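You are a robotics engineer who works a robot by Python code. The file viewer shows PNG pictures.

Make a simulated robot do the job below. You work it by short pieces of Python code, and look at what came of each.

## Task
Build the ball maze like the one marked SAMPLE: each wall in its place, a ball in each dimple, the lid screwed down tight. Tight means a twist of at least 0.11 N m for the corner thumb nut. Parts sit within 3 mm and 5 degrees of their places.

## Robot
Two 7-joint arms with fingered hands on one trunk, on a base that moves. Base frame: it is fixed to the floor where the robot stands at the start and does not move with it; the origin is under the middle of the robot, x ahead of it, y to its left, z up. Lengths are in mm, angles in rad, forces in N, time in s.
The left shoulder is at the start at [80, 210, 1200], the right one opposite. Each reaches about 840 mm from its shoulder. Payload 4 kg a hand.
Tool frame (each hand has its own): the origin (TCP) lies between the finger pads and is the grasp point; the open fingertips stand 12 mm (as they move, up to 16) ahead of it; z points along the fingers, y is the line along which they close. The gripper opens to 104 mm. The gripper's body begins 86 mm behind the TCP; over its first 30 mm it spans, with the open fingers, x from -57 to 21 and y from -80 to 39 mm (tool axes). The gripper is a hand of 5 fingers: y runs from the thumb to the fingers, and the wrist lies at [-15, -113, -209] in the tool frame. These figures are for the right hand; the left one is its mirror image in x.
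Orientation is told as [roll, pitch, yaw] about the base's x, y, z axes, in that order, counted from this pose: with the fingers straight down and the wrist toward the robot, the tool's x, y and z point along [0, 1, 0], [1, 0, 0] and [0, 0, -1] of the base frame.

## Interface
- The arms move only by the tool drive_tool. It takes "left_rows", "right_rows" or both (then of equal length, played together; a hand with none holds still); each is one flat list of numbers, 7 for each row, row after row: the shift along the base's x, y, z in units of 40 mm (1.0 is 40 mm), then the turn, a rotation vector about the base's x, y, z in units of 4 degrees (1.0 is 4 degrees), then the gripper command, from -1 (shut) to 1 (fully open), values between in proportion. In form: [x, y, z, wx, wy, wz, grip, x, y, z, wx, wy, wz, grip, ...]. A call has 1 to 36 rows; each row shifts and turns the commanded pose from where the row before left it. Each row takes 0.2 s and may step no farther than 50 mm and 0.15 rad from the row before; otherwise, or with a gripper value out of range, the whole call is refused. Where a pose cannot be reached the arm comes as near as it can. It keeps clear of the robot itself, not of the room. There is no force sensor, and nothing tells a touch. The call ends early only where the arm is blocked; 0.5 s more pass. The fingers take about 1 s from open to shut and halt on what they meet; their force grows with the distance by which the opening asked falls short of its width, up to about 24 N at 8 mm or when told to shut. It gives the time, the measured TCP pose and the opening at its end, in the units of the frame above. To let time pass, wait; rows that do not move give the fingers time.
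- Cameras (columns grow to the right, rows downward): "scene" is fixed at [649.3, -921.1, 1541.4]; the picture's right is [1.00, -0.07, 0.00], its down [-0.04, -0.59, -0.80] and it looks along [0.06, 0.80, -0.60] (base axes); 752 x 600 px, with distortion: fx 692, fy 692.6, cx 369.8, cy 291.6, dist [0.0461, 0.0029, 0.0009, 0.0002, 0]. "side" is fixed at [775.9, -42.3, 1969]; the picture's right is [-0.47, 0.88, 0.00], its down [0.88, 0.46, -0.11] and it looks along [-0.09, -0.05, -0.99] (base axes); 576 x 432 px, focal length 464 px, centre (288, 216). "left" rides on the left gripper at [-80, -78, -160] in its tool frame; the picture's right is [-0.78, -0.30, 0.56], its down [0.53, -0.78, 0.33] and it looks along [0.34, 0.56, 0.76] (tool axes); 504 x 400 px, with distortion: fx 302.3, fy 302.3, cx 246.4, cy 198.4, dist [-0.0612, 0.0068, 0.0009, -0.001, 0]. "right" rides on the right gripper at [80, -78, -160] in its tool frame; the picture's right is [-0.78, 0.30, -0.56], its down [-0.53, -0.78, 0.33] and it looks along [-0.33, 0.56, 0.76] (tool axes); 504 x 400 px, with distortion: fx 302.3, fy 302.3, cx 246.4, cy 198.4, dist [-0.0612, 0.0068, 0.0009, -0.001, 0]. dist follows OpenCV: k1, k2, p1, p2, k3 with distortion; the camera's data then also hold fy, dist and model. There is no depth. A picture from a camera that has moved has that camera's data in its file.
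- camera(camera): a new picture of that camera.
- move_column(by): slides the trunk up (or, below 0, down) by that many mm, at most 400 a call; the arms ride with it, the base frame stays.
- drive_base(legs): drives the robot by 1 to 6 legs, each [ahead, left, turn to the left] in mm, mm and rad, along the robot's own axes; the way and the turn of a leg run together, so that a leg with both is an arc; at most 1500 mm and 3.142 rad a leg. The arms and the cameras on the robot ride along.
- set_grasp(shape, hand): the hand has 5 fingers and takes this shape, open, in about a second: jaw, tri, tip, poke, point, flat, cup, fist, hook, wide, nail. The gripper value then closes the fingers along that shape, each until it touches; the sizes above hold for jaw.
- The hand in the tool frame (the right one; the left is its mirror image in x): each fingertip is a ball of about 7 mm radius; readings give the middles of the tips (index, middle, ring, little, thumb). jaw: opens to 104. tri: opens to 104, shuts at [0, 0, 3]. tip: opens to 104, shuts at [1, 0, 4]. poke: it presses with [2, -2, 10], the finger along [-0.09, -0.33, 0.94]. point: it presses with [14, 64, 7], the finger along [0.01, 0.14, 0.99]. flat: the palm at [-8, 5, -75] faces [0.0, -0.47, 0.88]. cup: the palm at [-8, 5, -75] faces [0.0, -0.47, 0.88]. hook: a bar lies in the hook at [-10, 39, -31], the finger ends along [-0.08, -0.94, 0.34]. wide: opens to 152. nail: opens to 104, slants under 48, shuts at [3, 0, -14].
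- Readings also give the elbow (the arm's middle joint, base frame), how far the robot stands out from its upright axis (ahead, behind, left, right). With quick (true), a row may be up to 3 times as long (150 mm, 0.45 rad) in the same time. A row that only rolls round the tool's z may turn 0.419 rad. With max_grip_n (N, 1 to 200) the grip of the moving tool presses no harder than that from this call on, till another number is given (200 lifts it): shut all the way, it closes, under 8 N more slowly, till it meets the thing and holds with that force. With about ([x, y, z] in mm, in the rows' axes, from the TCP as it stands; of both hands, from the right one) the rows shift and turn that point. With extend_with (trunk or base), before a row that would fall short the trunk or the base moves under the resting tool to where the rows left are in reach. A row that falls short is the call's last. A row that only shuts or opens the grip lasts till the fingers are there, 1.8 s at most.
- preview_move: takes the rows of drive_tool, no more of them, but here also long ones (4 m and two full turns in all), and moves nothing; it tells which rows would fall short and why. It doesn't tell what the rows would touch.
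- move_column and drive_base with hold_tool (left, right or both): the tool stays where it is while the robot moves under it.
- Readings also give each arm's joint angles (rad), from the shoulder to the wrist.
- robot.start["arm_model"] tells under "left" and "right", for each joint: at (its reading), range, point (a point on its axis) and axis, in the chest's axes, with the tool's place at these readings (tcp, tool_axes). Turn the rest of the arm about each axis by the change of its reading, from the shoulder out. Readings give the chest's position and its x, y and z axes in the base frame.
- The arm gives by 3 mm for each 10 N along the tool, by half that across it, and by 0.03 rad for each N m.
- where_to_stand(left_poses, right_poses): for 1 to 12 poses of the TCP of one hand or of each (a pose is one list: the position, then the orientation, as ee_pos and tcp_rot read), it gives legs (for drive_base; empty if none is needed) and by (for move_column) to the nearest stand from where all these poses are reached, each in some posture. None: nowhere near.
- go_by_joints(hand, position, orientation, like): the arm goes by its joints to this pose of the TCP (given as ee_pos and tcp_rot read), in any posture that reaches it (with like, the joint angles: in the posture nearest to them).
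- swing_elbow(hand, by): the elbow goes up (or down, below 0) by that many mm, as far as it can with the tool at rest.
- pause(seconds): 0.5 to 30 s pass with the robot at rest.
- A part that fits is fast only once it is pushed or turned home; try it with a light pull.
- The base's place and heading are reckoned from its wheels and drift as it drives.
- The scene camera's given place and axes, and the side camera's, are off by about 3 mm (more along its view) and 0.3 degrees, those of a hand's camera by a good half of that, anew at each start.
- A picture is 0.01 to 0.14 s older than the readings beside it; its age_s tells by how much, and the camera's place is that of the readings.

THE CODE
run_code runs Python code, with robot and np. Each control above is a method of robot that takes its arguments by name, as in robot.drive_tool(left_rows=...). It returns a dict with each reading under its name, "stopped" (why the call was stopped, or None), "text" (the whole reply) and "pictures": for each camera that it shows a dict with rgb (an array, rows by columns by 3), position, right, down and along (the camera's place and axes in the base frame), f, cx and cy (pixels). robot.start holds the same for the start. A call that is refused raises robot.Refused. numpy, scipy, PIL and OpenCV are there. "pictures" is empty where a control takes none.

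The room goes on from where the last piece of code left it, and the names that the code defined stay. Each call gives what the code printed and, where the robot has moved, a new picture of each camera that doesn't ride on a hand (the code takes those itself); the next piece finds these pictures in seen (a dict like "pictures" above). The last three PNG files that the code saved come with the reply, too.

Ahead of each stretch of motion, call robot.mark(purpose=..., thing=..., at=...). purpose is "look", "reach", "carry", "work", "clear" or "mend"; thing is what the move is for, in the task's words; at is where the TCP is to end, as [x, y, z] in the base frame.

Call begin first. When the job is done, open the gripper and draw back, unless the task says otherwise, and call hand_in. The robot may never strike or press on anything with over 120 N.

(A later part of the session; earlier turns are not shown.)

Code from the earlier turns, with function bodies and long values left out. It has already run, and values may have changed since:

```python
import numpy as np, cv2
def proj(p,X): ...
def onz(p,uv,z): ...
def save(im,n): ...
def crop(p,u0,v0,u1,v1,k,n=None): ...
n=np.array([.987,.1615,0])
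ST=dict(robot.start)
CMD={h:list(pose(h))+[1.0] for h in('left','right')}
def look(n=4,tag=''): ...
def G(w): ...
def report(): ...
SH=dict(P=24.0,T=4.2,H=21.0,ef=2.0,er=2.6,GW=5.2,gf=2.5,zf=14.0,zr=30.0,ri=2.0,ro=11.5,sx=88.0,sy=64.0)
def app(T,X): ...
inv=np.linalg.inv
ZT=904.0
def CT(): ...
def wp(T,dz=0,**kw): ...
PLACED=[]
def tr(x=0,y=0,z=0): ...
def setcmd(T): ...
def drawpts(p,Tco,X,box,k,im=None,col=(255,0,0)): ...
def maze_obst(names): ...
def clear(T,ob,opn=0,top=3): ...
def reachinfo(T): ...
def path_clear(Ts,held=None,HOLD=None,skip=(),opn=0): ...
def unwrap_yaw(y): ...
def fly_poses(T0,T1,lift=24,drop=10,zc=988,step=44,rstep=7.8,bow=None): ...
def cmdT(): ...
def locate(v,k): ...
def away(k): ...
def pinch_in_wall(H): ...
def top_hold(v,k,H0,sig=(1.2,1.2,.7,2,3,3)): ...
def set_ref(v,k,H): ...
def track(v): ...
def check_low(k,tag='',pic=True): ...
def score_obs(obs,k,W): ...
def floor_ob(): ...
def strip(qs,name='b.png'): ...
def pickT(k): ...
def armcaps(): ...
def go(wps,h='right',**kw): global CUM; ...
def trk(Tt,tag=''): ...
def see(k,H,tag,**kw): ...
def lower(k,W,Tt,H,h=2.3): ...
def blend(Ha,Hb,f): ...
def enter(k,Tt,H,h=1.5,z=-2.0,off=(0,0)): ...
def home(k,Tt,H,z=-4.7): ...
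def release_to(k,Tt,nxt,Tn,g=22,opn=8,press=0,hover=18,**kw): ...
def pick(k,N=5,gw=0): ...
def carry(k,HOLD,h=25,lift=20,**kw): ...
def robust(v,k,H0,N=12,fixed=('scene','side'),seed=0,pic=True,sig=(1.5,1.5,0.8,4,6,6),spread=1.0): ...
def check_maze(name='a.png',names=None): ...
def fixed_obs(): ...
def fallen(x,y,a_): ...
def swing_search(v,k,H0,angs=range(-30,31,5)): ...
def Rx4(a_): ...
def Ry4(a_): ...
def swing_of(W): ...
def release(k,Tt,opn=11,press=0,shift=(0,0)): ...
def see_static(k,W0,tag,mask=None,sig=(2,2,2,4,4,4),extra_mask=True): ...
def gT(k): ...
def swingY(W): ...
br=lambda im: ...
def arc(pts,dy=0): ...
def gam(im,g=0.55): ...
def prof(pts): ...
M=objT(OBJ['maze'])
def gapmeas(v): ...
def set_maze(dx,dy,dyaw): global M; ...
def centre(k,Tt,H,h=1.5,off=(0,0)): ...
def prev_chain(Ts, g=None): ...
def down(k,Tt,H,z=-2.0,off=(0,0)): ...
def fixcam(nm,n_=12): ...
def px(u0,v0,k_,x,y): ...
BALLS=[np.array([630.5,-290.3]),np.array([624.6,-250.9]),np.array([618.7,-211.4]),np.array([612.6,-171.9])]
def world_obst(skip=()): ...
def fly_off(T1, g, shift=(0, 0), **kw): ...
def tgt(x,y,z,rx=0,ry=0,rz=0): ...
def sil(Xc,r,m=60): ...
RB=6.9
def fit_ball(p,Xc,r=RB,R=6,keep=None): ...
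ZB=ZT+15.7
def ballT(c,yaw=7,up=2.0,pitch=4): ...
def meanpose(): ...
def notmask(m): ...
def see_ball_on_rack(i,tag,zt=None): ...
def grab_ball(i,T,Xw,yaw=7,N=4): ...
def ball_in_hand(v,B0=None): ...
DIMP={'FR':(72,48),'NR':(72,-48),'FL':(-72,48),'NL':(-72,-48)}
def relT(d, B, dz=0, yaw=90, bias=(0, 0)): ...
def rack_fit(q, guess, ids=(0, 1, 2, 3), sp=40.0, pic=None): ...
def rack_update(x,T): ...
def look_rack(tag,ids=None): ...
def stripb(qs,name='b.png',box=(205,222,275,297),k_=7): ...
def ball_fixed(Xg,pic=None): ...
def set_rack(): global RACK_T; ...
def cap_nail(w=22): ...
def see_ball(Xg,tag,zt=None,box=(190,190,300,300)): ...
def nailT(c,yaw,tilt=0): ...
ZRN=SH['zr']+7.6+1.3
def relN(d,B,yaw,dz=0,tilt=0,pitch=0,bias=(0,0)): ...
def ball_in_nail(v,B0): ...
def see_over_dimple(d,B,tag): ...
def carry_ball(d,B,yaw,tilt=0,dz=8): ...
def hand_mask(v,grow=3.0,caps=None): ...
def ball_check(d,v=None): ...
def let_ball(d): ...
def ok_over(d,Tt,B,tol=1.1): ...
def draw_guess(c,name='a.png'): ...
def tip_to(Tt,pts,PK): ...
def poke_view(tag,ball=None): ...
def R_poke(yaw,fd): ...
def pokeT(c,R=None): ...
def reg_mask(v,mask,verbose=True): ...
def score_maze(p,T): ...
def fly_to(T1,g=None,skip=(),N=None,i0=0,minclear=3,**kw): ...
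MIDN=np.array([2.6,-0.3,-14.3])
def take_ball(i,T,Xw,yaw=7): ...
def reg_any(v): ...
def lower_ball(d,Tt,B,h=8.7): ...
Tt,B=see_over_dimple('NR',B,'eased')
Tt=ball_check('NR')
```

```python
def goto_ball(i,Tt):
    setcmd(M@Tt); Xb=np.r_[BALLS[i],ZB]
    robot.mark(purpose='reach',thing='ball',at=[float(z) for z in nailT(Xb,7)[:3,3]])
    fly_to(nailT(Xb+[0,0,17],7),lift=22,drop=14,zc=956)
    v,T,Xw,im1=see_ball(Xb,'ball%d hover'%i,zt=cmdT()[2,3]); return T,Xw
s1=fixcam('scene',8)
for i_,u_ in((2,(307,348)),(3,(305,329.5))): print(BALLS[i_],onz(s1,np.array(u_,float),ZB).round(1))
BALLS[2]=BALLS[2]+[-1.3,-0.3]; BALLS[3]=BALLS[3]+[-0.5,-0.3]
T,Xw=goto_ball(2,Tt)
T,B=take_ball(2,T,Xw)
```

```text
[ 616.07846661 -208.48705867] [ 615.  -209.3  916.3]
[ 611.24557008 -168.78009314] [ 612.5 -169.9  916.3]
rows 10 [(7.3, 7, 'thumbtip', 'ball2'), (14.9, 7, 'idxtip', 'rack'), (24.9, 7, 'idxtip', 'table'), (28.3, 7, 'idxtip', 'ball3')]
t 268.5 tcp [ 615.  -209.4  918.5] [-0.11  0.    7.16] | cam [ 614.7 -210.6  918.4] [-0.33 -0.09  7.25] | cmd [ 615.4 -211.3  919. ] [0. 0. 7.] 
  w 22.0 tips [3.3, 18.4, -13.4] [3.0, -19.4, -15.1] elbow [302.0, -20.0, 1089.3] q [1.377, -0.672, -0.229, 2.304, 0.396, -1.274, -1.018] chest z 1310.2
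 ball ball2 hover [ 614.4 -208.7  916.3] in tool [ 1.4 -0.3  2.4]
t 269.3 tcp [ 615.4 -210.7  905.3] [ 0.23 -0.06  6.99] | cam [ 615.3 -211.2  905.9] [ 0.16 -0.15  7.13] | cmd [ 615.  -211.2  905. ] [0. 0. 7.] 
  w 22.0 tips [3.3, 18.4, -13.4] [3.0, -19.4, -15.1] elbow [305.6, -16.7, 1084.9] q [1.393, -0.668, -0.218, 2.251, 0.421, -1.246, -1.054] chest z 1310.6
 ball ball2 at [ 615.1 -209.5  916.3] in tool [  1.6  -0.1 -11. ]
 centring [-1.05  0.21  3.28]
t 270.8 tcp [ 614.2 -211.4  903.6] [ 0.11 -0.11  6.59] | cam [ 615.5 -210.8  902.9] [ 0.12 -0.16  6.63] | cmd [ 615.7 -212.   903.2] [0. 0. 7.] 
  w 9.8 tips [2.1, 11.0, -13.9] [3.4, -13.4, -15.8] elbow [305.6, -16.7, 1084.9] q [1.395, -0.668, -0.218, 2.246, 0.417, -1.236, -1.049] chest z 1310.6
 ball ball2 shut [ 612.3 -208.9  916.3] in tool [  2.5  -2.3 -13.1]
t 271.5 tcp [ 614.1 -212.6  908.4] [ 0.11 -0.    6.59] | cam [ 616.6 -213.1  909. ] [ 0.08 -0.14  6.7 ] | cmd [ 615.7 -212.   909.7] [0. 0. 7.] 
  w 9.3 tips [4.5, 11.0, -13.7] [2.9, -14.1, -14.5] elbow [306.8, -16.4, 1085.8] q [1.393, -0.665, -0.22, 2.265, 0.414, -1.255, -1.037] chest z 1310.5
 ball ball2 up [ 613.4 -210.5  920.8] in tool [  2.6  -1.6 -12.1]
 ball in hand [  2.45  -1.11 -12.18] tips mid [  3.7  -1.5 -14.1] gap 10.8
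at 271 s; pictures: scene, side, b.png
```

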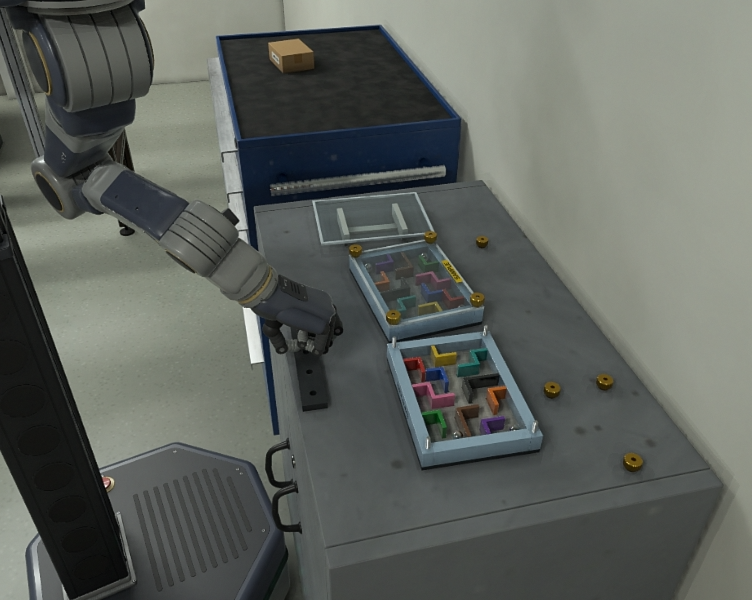

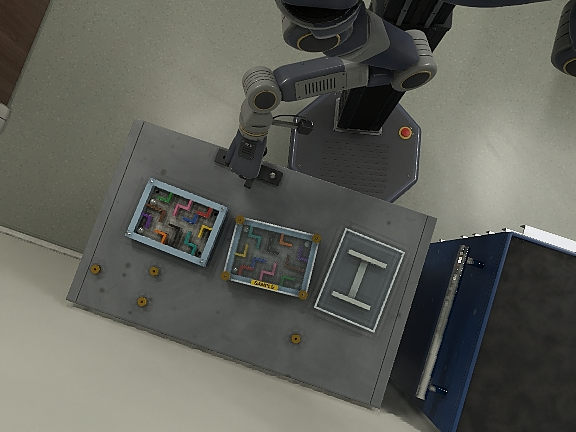

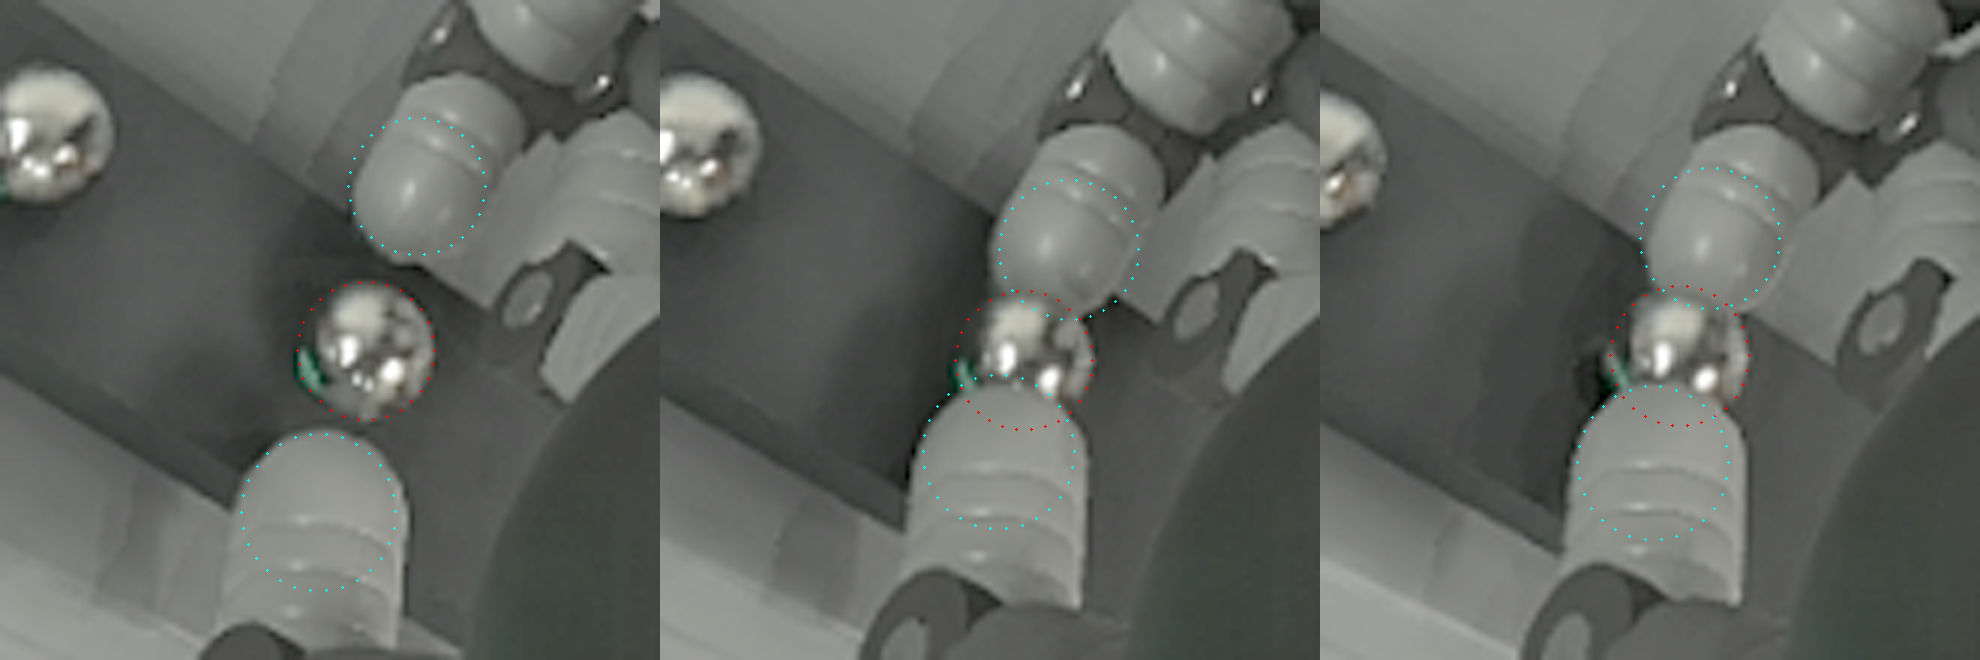

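```python
for yw in (0,15,30,45,60,75): print(yw,path_clear([M@relN('FL',B,yw,0)],skip=('table',)),clear(relN('FL',B,yw,0),[o for o in maze_obst(PLACED) if o[0]=='stud'],0,1))
for yw in (150,165,175): print('NL',yw,path_clear([M@relN('NL',B,yw,0)],skip=('table',)))
```

```text
0 [(1.6, 0, 'thumbtip', 'rim'), (2.8, 0, 'idxtip', 'teal'), (5.3, 0, 'thumbtip', 'stud'), (16.0, 0, 'idx2', 'black')] [(5.3, 'thumbtip', 'stud')]
15 [(1.6, 0, 'thumbtip', 'rim'), (2.4, 0, 'idxtip', 'teal'), (9.8, 0, 'thumbtip', 'stud'), (17.8, 0, 'idx2', 'black')] [(9.8, 'thumbtip', 'stud')]
30 [(1.1, 0, 'idxtip', 'rim'), (1.8, 0, 'idxtip', 'teal'), (14.0, 0, 'thumbtip', 'stud'), (20.2, 0, 'm1', 'black')] [(14.0, 'thumbtip', 'stud')]
45 [(1.1, 0, 'idxtip', 'rim'), (3.1, 0, 'idxtip', 'teal'), (17.6, 0, 'thumbtip', 'stud'), (22.1, 0, 'm1', 'black')] [(17.6, 'thumbtip', 'stud')]
60 [(1.1, 0, 'idxtip', 'rim'), (4.9, 0, 'idxtip', 'teal'), (14.5, 0, 'idxtip', 'stud'), (19.4, 0, 'th2', 'yellow')] [(14.5, 'idxtip', 'stud')]
75 [(1.1, 0, 'idxtip', 'rim'), (7.2, 0, 'idxtip', 'teal'), (9.8, 0, 'idxtip', 'stud'), (13.5, 0, 'thumbtip', 'yellow')] [(9.8, 'idxtip', 'stud')]
NL 150 [(1.1, 0, 'idxtip', 'rim'), (2.0, 0, 'thumbtip', 'red'), (7.9, 0, 'idx2', 'snut'), (14.0, 0, 'idx2', 'sample')]
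NL 165 [(-1.8, 0, 'idx2', 'snut'), (1.1, 0, 'idxtip', 'rim'), (2.2, 0, 'thumbtip', 'red'), (9.8, 0, 'idxtip', 'stud')]
NL 175 [(-3.2, 0, 'idx2', 'snut'), (1.1, 0, 'idxtip', 'rim'), (2.3, 0, 'thumbtip', 'red'), (6.4, 0, 'idxtip', 'stud')]
at 271 s; pictures: none, as the robot has not moved
```

```python
OPEN={'FL':np.array([0,-2.2]),'NL':np.array([0,2.2])}
def aim_ball(d,Tt,Br,h,g=None,extra=[]):
    setcmd(M@Tt); c=app(Tt,Br); dv=np.r_[np.array(DIMP[d])+OPEN[d]-c[:2],SH['zr']+h-app(Tt,MIDN)[2]]
    w=wp(M@tr(*dv)@Tt,step=4.5)
    go([w]+extra); report()
setcmd(T); Tt,B=carry_ball('FL',B,25,0)
Br=np.array([B[0],-1.6,-10.3])
aim_ball('FL',Tt,Br,9.0,extra=[dict(g=G(4.5)),dict(g=G(7.7)),dict(g=G(10.9))])
Tt,B=see_over_dimple('FL',Br,'eased')
```

```text
13 [(9.1, 10, 'idxtip', 'rim'), (9.7, 10, 'idxtip', 'teal'), (12.7, 10, 'thumbtip', 'stud'), (15.5, 6, 'th2', 'snut')]
t 274.6 tcp [ 842.1 -236.9  933.3] [ -0.11  -0.06 -58.33] | cam [ 842.5 -238.9  933.2] [ -0.09  -0.18 -58.36] | cmd [ 842.  -236.8  932.7] [  0.     0.   -58.62] 
  w 0.1 tips [3.7, 5.0, -14.0] [1.6, -7.5, -14.9] elbow [514.7, -273.5, 1041.5] q [0.995, 0.496, -0.979, 1.592, -0.225, -1.728, 1.304] chest z 1310.3
 reg [np.float64(5.48), np.float64(5.48), np.float64(5.48), np.float64(5.48), np.float64(5.48), np.float64(5.35)] [ 0.44  0.15 -0.1  -0.03  0.04  0.18]
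 ball in hand [  4.56   1.3  -13.87] tips mid [  2.7  -1.2 -14.4] gap -1.7
 ball - dimple [ 2.99  3.16 29.05] tips mid over rim 17.3 [(9.6, 'idxtip', 'rim'), (10.0, 'thumbtip', 'rim')]
t 277.7 tcp [ 837.8 -236.5  925.1] [  0.    -0.06 -58.21] | cam [ 838.4 -236.5  924.7] [ -0.02  -0.25 -58.29] | cmd [ 838.2 -238.6  924.8] [ -0.08  -0.23 -58.48] 
  w 11.0 tips [3.2, 13.2, -13.2] [1.9, -12.8, -14.5] elbow [508.0, -272.6, 1036.8] q [1.009, 0.468, -0.99, 1.593, -0.246, -1.707, 1.306] chest z 1308.3
 reg [np.float64(5.16), np.float64(5.16), np.float64(5.05), np.float64(5.05), np.float64(4.57), np.float64(3.26)] [-1.53  1.98  0.74  0.04  0.07 -0.07]
 ball in hand [  2.29  -1.12 -11.04] tips mid [  2.6   0.2 -13.8] gap 11.7
 ball - dimple [ 0.77 -5.76 16.89] tips mid over rim 8.0 [(0.6, 'thumbtip', 'rim'), (1.4, 'idxtip', 'teal')]
at 278 s; pictures: scene, side, b.png
```

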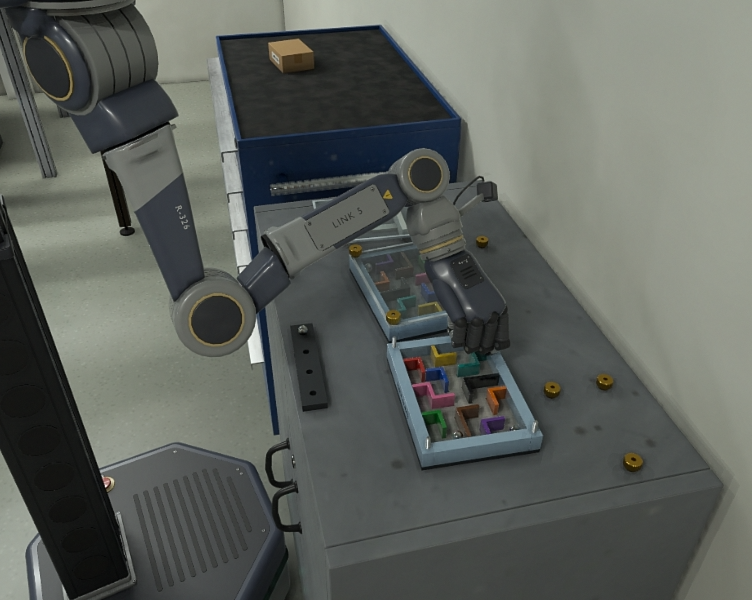

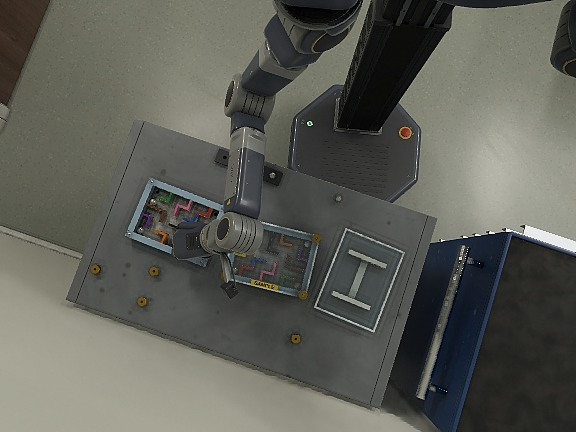

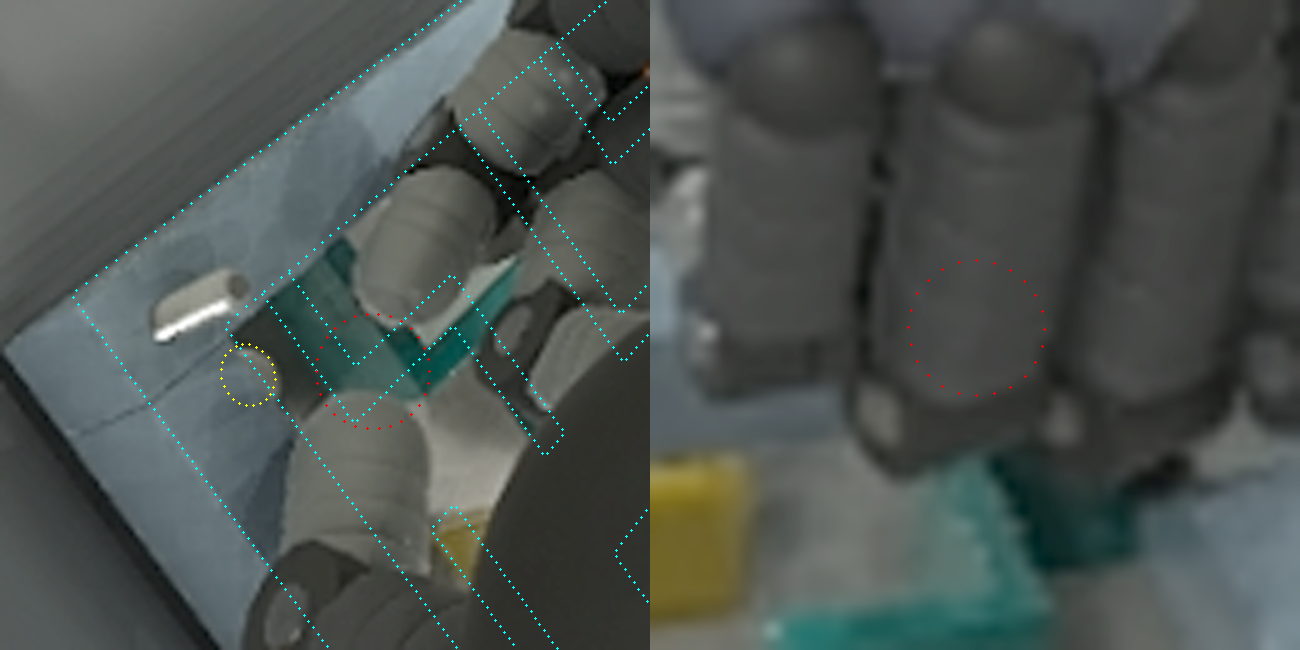

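```python
ims=[]
for j in range(2):
    s=robot.camera(camera='side')['pictures']['side']; ims.append(crop(s,300,165,380,235,8))
save(np.hstack(ims),'a.png')
sd=fixcam('side',8); X=onz(sd,np.array([338.3,198.5]),ZT+7); print(X,X@n)
s1=fixcam('scene',8); print(proj(s1,X)); save(gam(crop(s1,250,230,360,340,6),.7),'b.png')
```

```text
[585.23238159  -9.856784   907.63574451] 576.0324900168885
[287.70433246 270.27373731]
at 278 s; pictures: a.png, b.png
```

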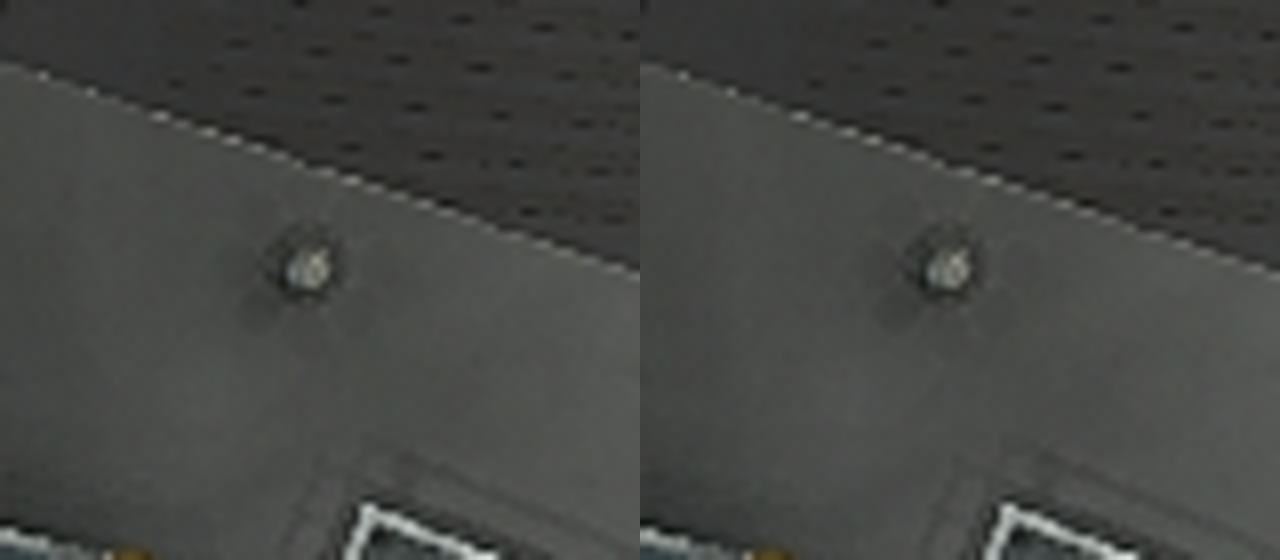

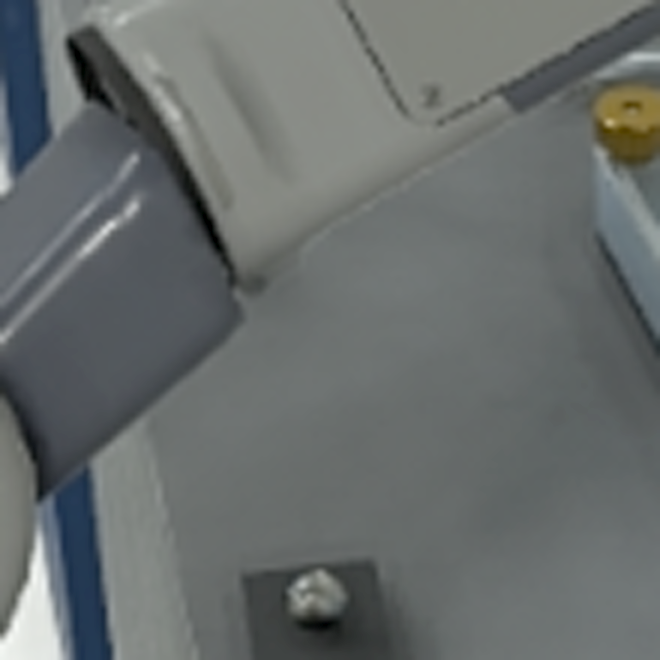

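```python
XB2=np.r_[X[:2],ZT+7]; setcmd(M@Tt)
for yw in (9,30,50,-30,-60,-81):
    Tg=nailT(XB2,yw); print(yw,path_clear([Tg],skip=('table',))[:2],reachinfo(Tg)); prev_chain([tr(0,0,30)@cmdT(),tr(0,0,60)@Tg,Tg])
```

```text
9 [(16.4, 0, 'idx3', 'lid'), (36.7, 0, 'idx3', 'snut')] 256
5 every row is in reach
right fingertips at the last pose, as now bent (base frame): [[599.0, -5.0, 909.0], [585.0, -19.0, 943.0], [584.0, -36.0, 951.0], [585.0, -47.0, 957.0], [574.0, -10.0, 910.0]]
30 [(-0.2, 0, 'idx3', 'lid'), (47.8, 0, 'r1', 'snut')] 244
6 every row is in reach
right fingertips at the last pose, as now bent (base frame): [[598.0, -1.0, 909.0], [589.0, -19.0, 943.0], [594.0, -35.0, 951.0], [599.0, -45.0, 957.0], [575.0, -14.0, 910.0]]
50 [(-1.7, 0, 'idx3', 'lid'), (38.7, 0, 'l1', 'snut')] 247
6 every row is in reach
right fingertips at the last pose, as now bent (base frame): [[595.0, 3.0, 909.0], [593.0, -18.0, 943.0], [603.0, -30.0, 951.0], [611.0, -38.0, 957.0], [579.0, -18.0, 910.0]]
-30 [(42.1, 0, 'idx3', 'snut'), (44.7, 0, 'idx3', 'sample')] 305
4 every row is in reach
right fingertips at the last pose, as now bent (base frame): [[598.0, -14.0, 909.0], [577.0, -16.0, 943.0], [567.0, -28.0, 951.0], [561.0, -37.0, 957.0], [575.0, -2.0, 910.0]]
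-60 [(44.2, 0, 'thumbtip', 'lid'), (63.2, 0, 'idx3', 'snut')] 349
4 right hand would fall short: row 3, 4 (row 3: joint 1, 6 at its end (1 is at the shoulder); short by 27.0 mm and 0.0 rad; another posture of the arm reaches the last pose; with extend_with the robot looks for a place from which the rows are in reach)
right fingertips at the last pose, as now bent (base frame): [[593.0, -19.0, 909.0], [574.0, -10.0, 943.0], [559.0, -16.0, 951.0], [549.0, -20.0, 957.0], [579.0, 3.0, 910.0]]
-81 [(31.5, 0, 'th3', 'lid'), (76.7, 0, 'idx3', 'snut')] 376
4 every row is in reach
right fingertips at the last pose, as now bent (base frame): [[589.0, -21.0, 909.0], [574.0, -6.0, 943.0], [558.0, -6.0, 951.0], [547.0, -6.0, 957.0], [584.0, 5.0, 910.0]]
at 278 s; pictures: scene, side
```

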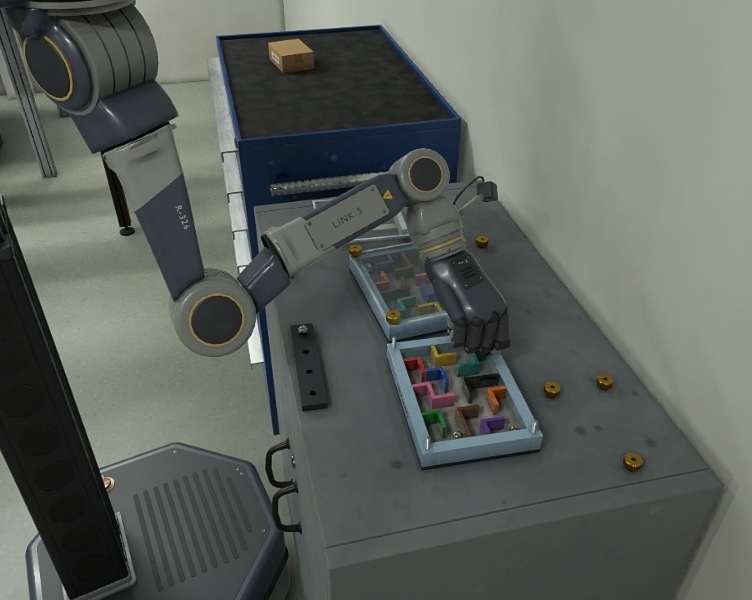

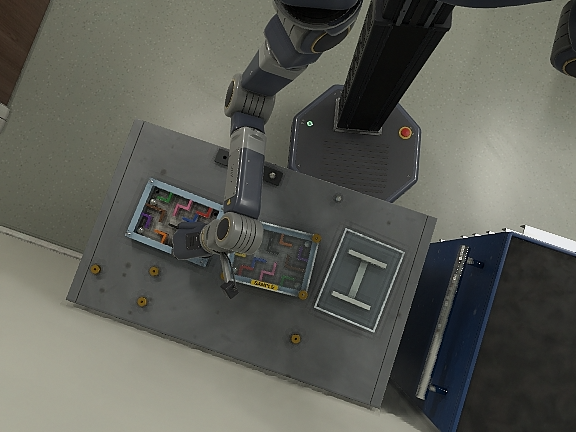

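```python
robot.mark(purpose='mend',thing='ball',at=[float(z) for z in nailT(XB2,7)[:3,3]])
Ts=fly_poses(cmdT(),nailT(XB2+[0,0,17],7),lift=22,drop=16,zc=966); print(path_clear(Ts[2:]))
wps=[wp(T_,step=50,rstep=8.55) for T_ in Ts]
for w in wps[3:]: w['g']=G(22)
go(wps,max_grip_n=200); report()
v,T,Xw,im1=see_ball(XB2,'ball2 loose hover',zt=cmdT()[2,3]); save(im1,'b.png')
```

```text
[(16.2, 10, 'idxtip', 'table'), (21.5, 10, 'idx3', 'lid'), (32.8, 0, 'idxtip', 'stud'), (35.9, 10, 'idx3', 'snut')]
t 281.3 tcp [585.9 -11.5 912.1] [-0.23  0.29  6.93] | cam [586.2 -11.7 911.6] [-0.2   0.16  6.88] | cmd [585.8 -12.4 910.3] [0. 0. 7.] 
  w 22.2 tips [2.6, 18.6, -14.2] [2.1, -19.8, -15.4] elbow [227.4, -208.2, 1073.5] q [0.325, -0.62, -0.712, 2.169, -0.723, -1.112, 0.571] chest z 1310.3
 ball ball2 loose hover [582.1 -11.3 907.6] in tool [ 0.7 -3.9  3.5]
at 281 s; pictures: scene, side, b.png
```

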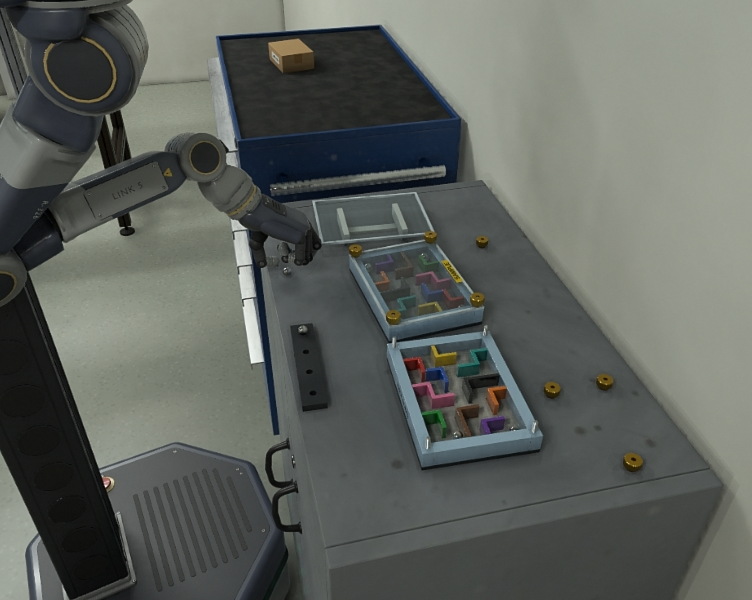

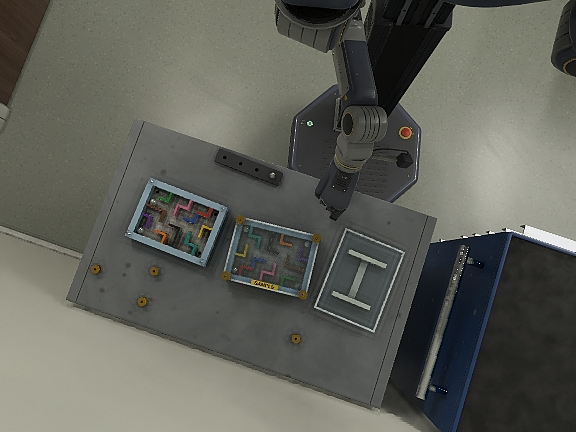

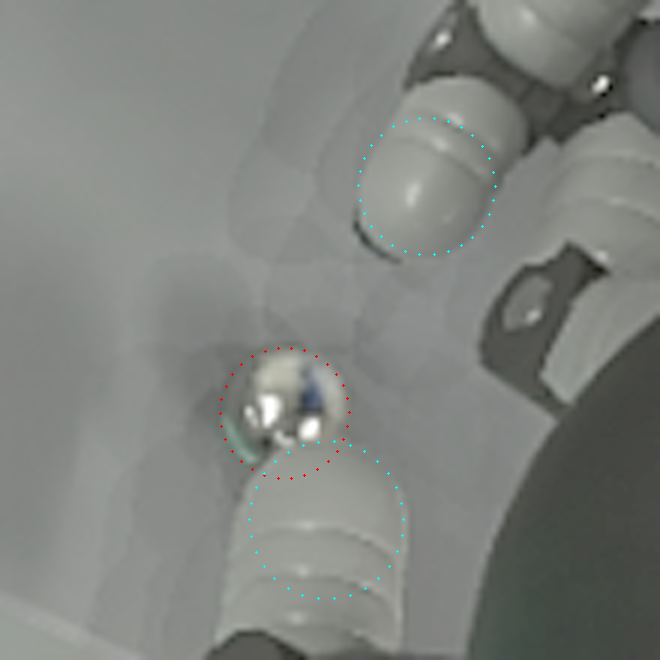

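```python
import inspect
v,T,Xw,im=see_ball(Xw,'b2 hover',box=(150,150,340,340)); report()
save(im,'a.png'); save(gam(v['rgb']),'b.png')
print(OPEN, ZRN, CMD['right'][2], ST['right_fingertips'])
```

```text
 ball b2 hover [582.5 -11.7 907.6] in tool [ 0.3 -3.5  4.2]
t 281.3 tcp [585.9 -11.5 912.1] [-0.23  0.29  6.93] | cam [586.2 -11.7 911.6] [-0.2   0.16  6.88] | cmd [585.8 -12.4 910.3] [0. 0. 7.] 
  w 22.2 tips [2.6, 18.6, -14.2] [2.1, -19.8, -15.4] elbow [227.4, -208.2, 1073.5] q [0.325, -0.62, -0.712, 2.169, -0.723, -1.112, 0.571] chest z 1310.3
{'FL': array([ 0. , -2.2]), 'NL': array([0. , 2.2])} 38.36455271636201 -0.5769230769230769 [[2.6, 18.6, -14.2], [-9.4, -4.1, -47.8], [-25.2, -6.9, -55.8], [-36.2, -7.2, -61.9], [2.1, -19.8, -15.4]]
at 281 s; pictures: a.png, b.png
```

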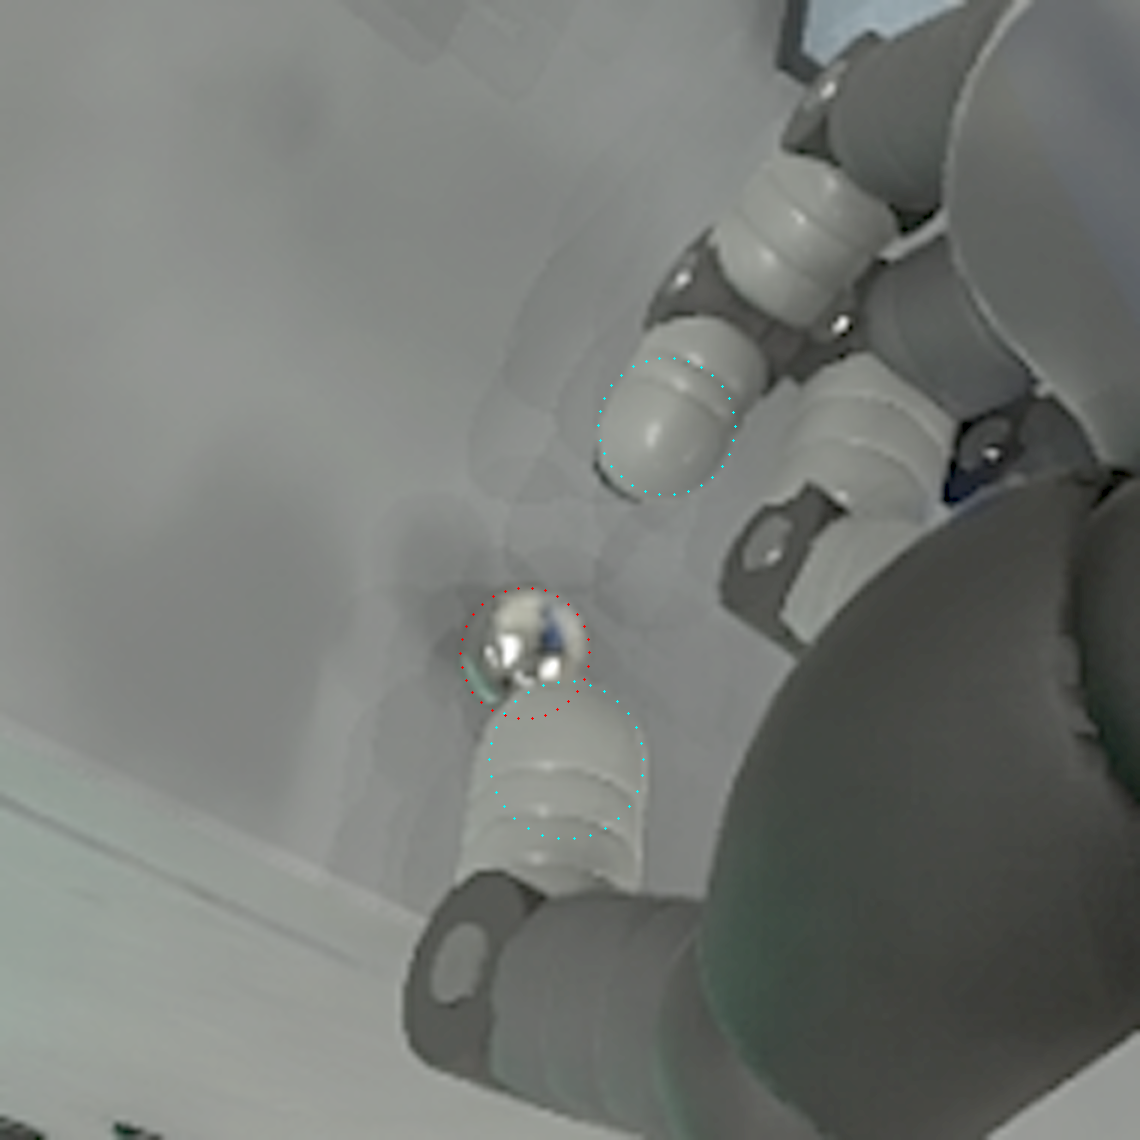

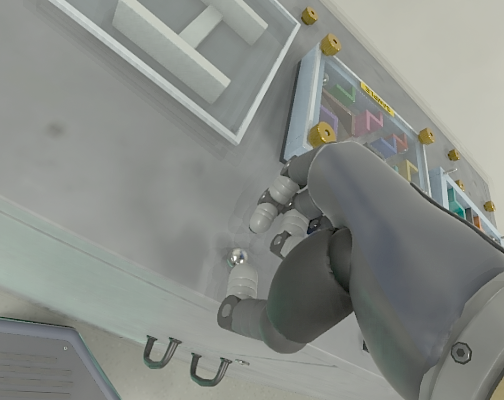

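```python
Xc=np.array([582.3,-11.5,ZT+RB])
T[2,3]=911.3; setcmd(T)
Tg=nailT(np.r_[Xc[:2],ZT+8.6],7)
robot.mark(purpose='reach',thing='ball',at=[float(z) for z in Tg[:3,3]])
go([wp(Tg,step=7)]); report()
v,T,Xw,im=see_ball(Xc,'b2 at',zt=Tg[2,3]); print('centring',(app(inv(T),Xw)-MIDN).round(2), v['tips'][[0,4]].mean(0))
save(im,'a.png')
```

```text
t 282.3 tcp [584.6 -11.5 895.9] [0.17 0.23 6.76] | cam [584.6 -13.3 895.7] [0.14 0.14 6.88] | cmd [582.9 -14.  894.9] [0. 0. 7.] 
  w 22.2 tips [2.6, 18.6, -14.2] [2.1, -19.8, -15.4] elbow [226.0, -212.1, 1081.4] q [0.309, -0.641, -0.665, 2.129, -0.716, -1.04, 0.593] chest z 1310.3
 ball b2 at [584.  -11.8 907.5] in tool [  0.7  -0.5 -12.2]
centring [-1.88 -0.22  2.14] [  2.35  -0.6  -14.8 ]
at 282 s; pictures: scene, side, a.png
```

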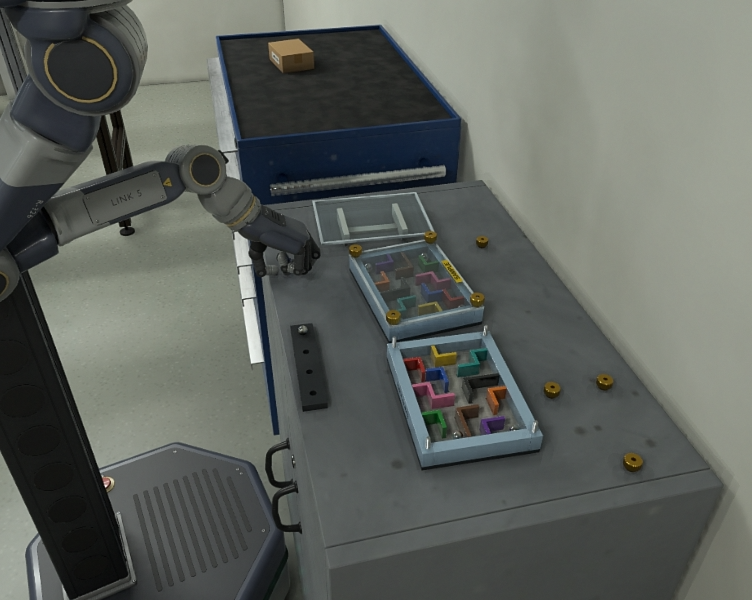

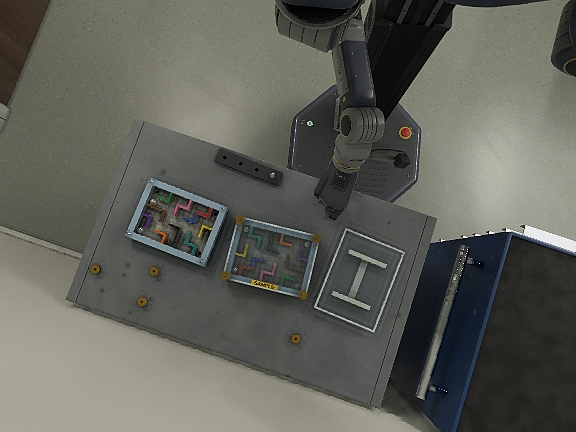

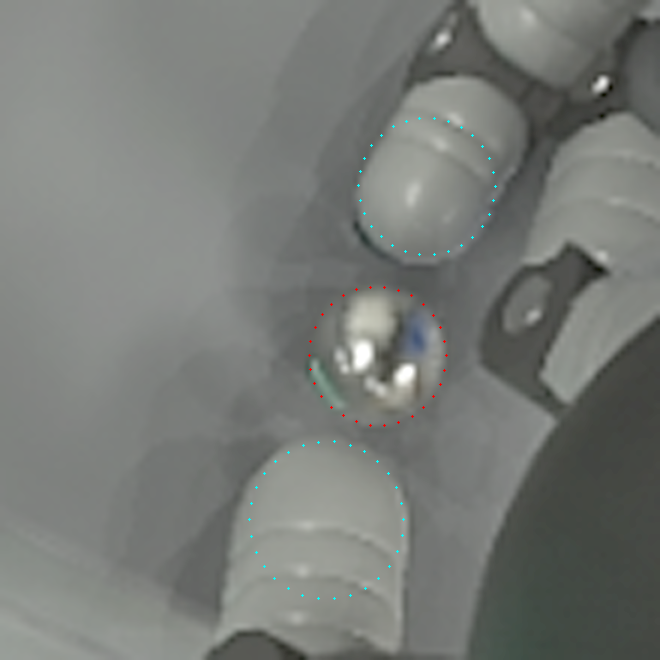

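```python
setcmd(T); Tg=nailT(np.r_[Xw[:2],ZT+7.0],7); print(Tg[:3,3]-T[:3,3])
go([wp(Tg,step=7)]); report()
v,T,Xw,im=see_ball(np.r_[Xw[:2],ZT+RB],'b2 at',zt=Tg[2,3]); print('centring',(app(inv(T),Xw)-MIDN).round(2), v['tips'][[0,4]].mean(0))
save(im,'a.png')
```

```text
[ 0.05379071 -1.9229524  -2.03571865]
t 282.9 tcp [583.9 -13.1 893.3] [0.17 0.23 6.76] | cam [584.6 -14.1 894. ] [0.18 0.14 6.92] | cmd [584.6 -14.3 893.3] [0. 0. 7.] 
  w 22.2 tips [2.6, 18.6, -14.2] [2.1, -19.8, -15.4] elbow [226.5, -209.5, 1079.8] q [0.305, -0.646, -0.651, 2.129, -0.707, -1.03, 0.588] chest z 1310.3
 ball b2 at [583.9 -11.3 907.5] in tool [  2.3  -0.1 -14. ]
centring [-0.3   0.18  0.25] [  2.35  -0.6  -14.8 ]
at 283 s; pictures: scene, side, a.png
```

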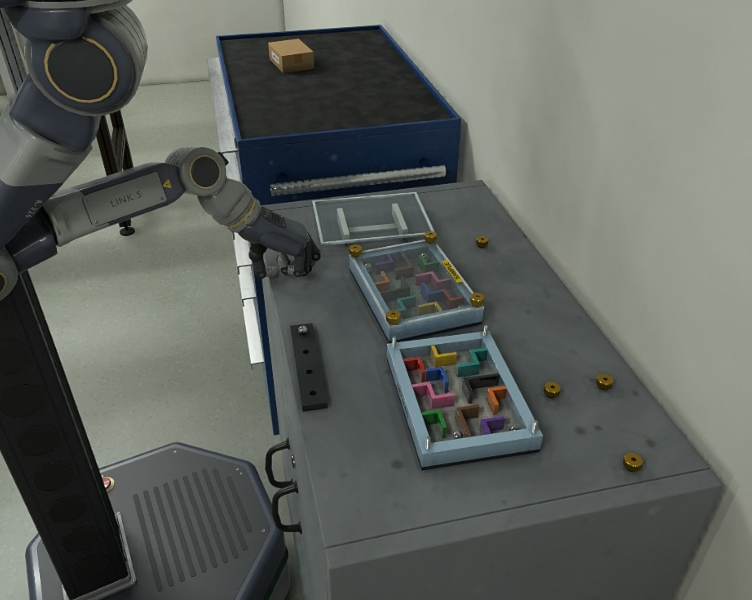

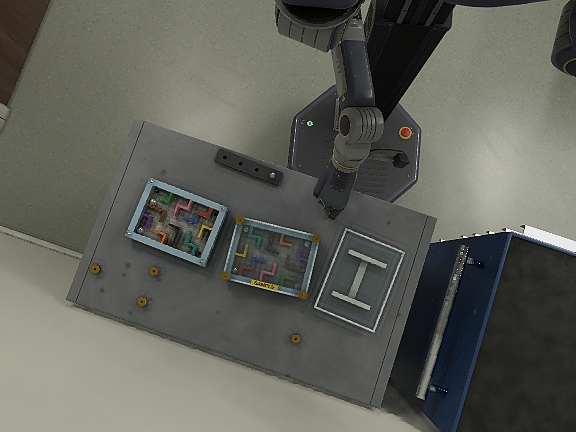

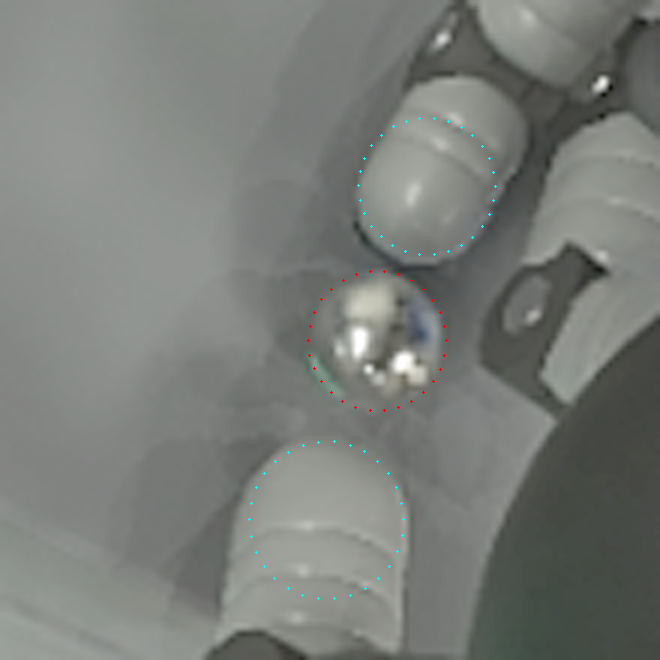

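```python
go([dict(g=G(14.3)),dict(g=G(10.8))],max_grip_n=200); report()
v,T,Xw,im=see_ball(np.r_[Xw[:2],ZT+RB],'b2 shut',zt=Tg[2,3]); print('centring',(app(inv(T),Xw)-MIDN).round(2), v['tips'][[0,4]].mean(0))
B=ball_in_nail(v,MIDN+[0,0,.5])
save(im,'a.png')
```

```text
t 284.4 tcp [583.8 -14.  893.5] [0.17 0.23 6.76] | cam [584.7 -14.2 894.5] [0.18 0.1  6.89] | cmd [584.6 -14.3 893.3] [0. 0. 7.] 
  w 10.4 tips [2.8, 11.3, -14.0] [3.3, -13.4, -16.1] elbow [225.8, -212.1, 1078.5] q [0.305, -0.644, -0.651, 2.131, -0.707, -1.03, 0.588] chest z 1310.3
 ball b2 shut [585.7 -10.3 907.5] in tool [  3.6   1.9 -13.9]
centring [1.02 2.2  0.44] [  3.05  -1.05 -15.05]
 ball in hand [  2.76  -1.6  -12.72] tips mid [  3.  -1. -15.] gap 10.4
at 284 s; pictures: scene, side, a.png
```

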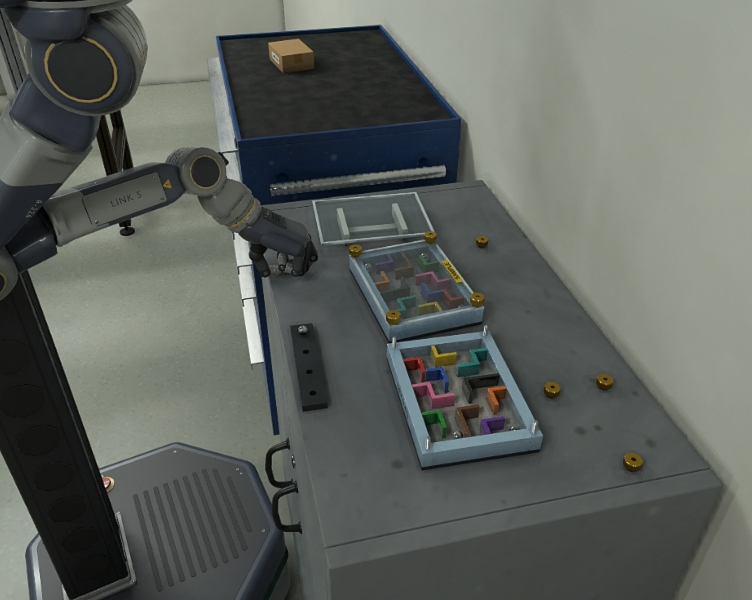

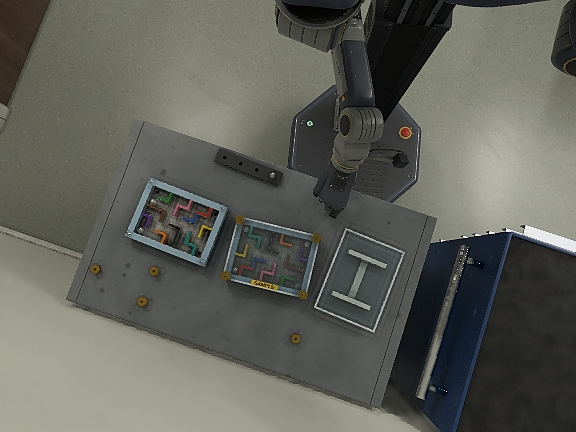

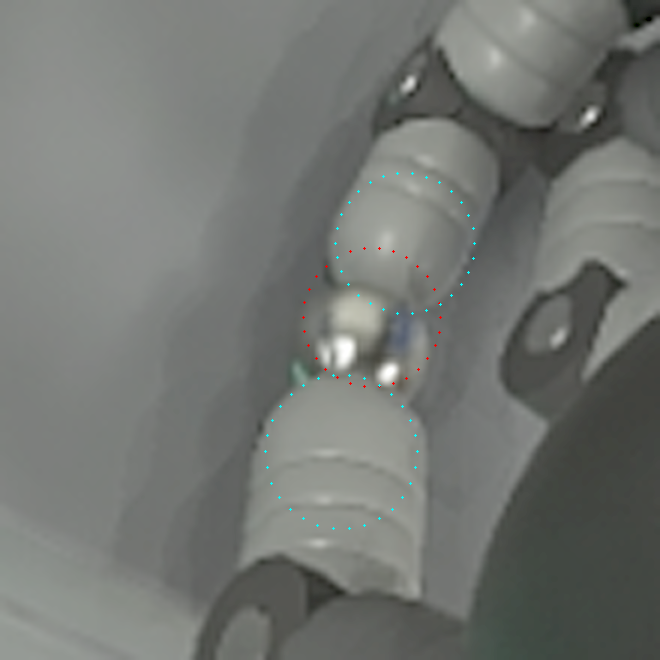

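```python
B0=B.copy()
robot.mark(purpose='carry',thing='ball',at=[float(z) for z in (M@relN('FL',B,25))[:3,3]])
go([wp(cmdT(),8,step=8)]); report()
v=look(8,'b2 up'); B=ball_in_nail(v,B0)
im=drawpts(v,np.eye(4),sil(app(inv(CT()),B),RB,30),(190,190,300,300),6)
s=fixcam('scene',6)
save(np.hstack([gam(im),gam(crop(dict(s,dx=np.zeros(6)),250,240,305,295,12))]),'a.png')
```

```text
t 285.1 tcp [583.5 -14.1 901. ] [0.17 0.23 6.76] | cam [584.6 -15.5 901.7] [0.15 0.08 6.89] | cmd [584.6 -14.3 901.3] [0. 0. 7.] 
  w 11.9 tips [2.9, 12.0, -14.1] [4.0, -12.5, -14.3] elbow [226.6, -210.1, 1079.5] q [0.305, -0.644, -0.663, 2.15, -0.71, -1.054, 0.579] chest z 1310.2
 ball in hand [  2.2   -2.49 -11.36] tips mid [  3.4  -0.2 -14.2] gap 10.1
at 285 s; pictures: scene, side, a.png
```

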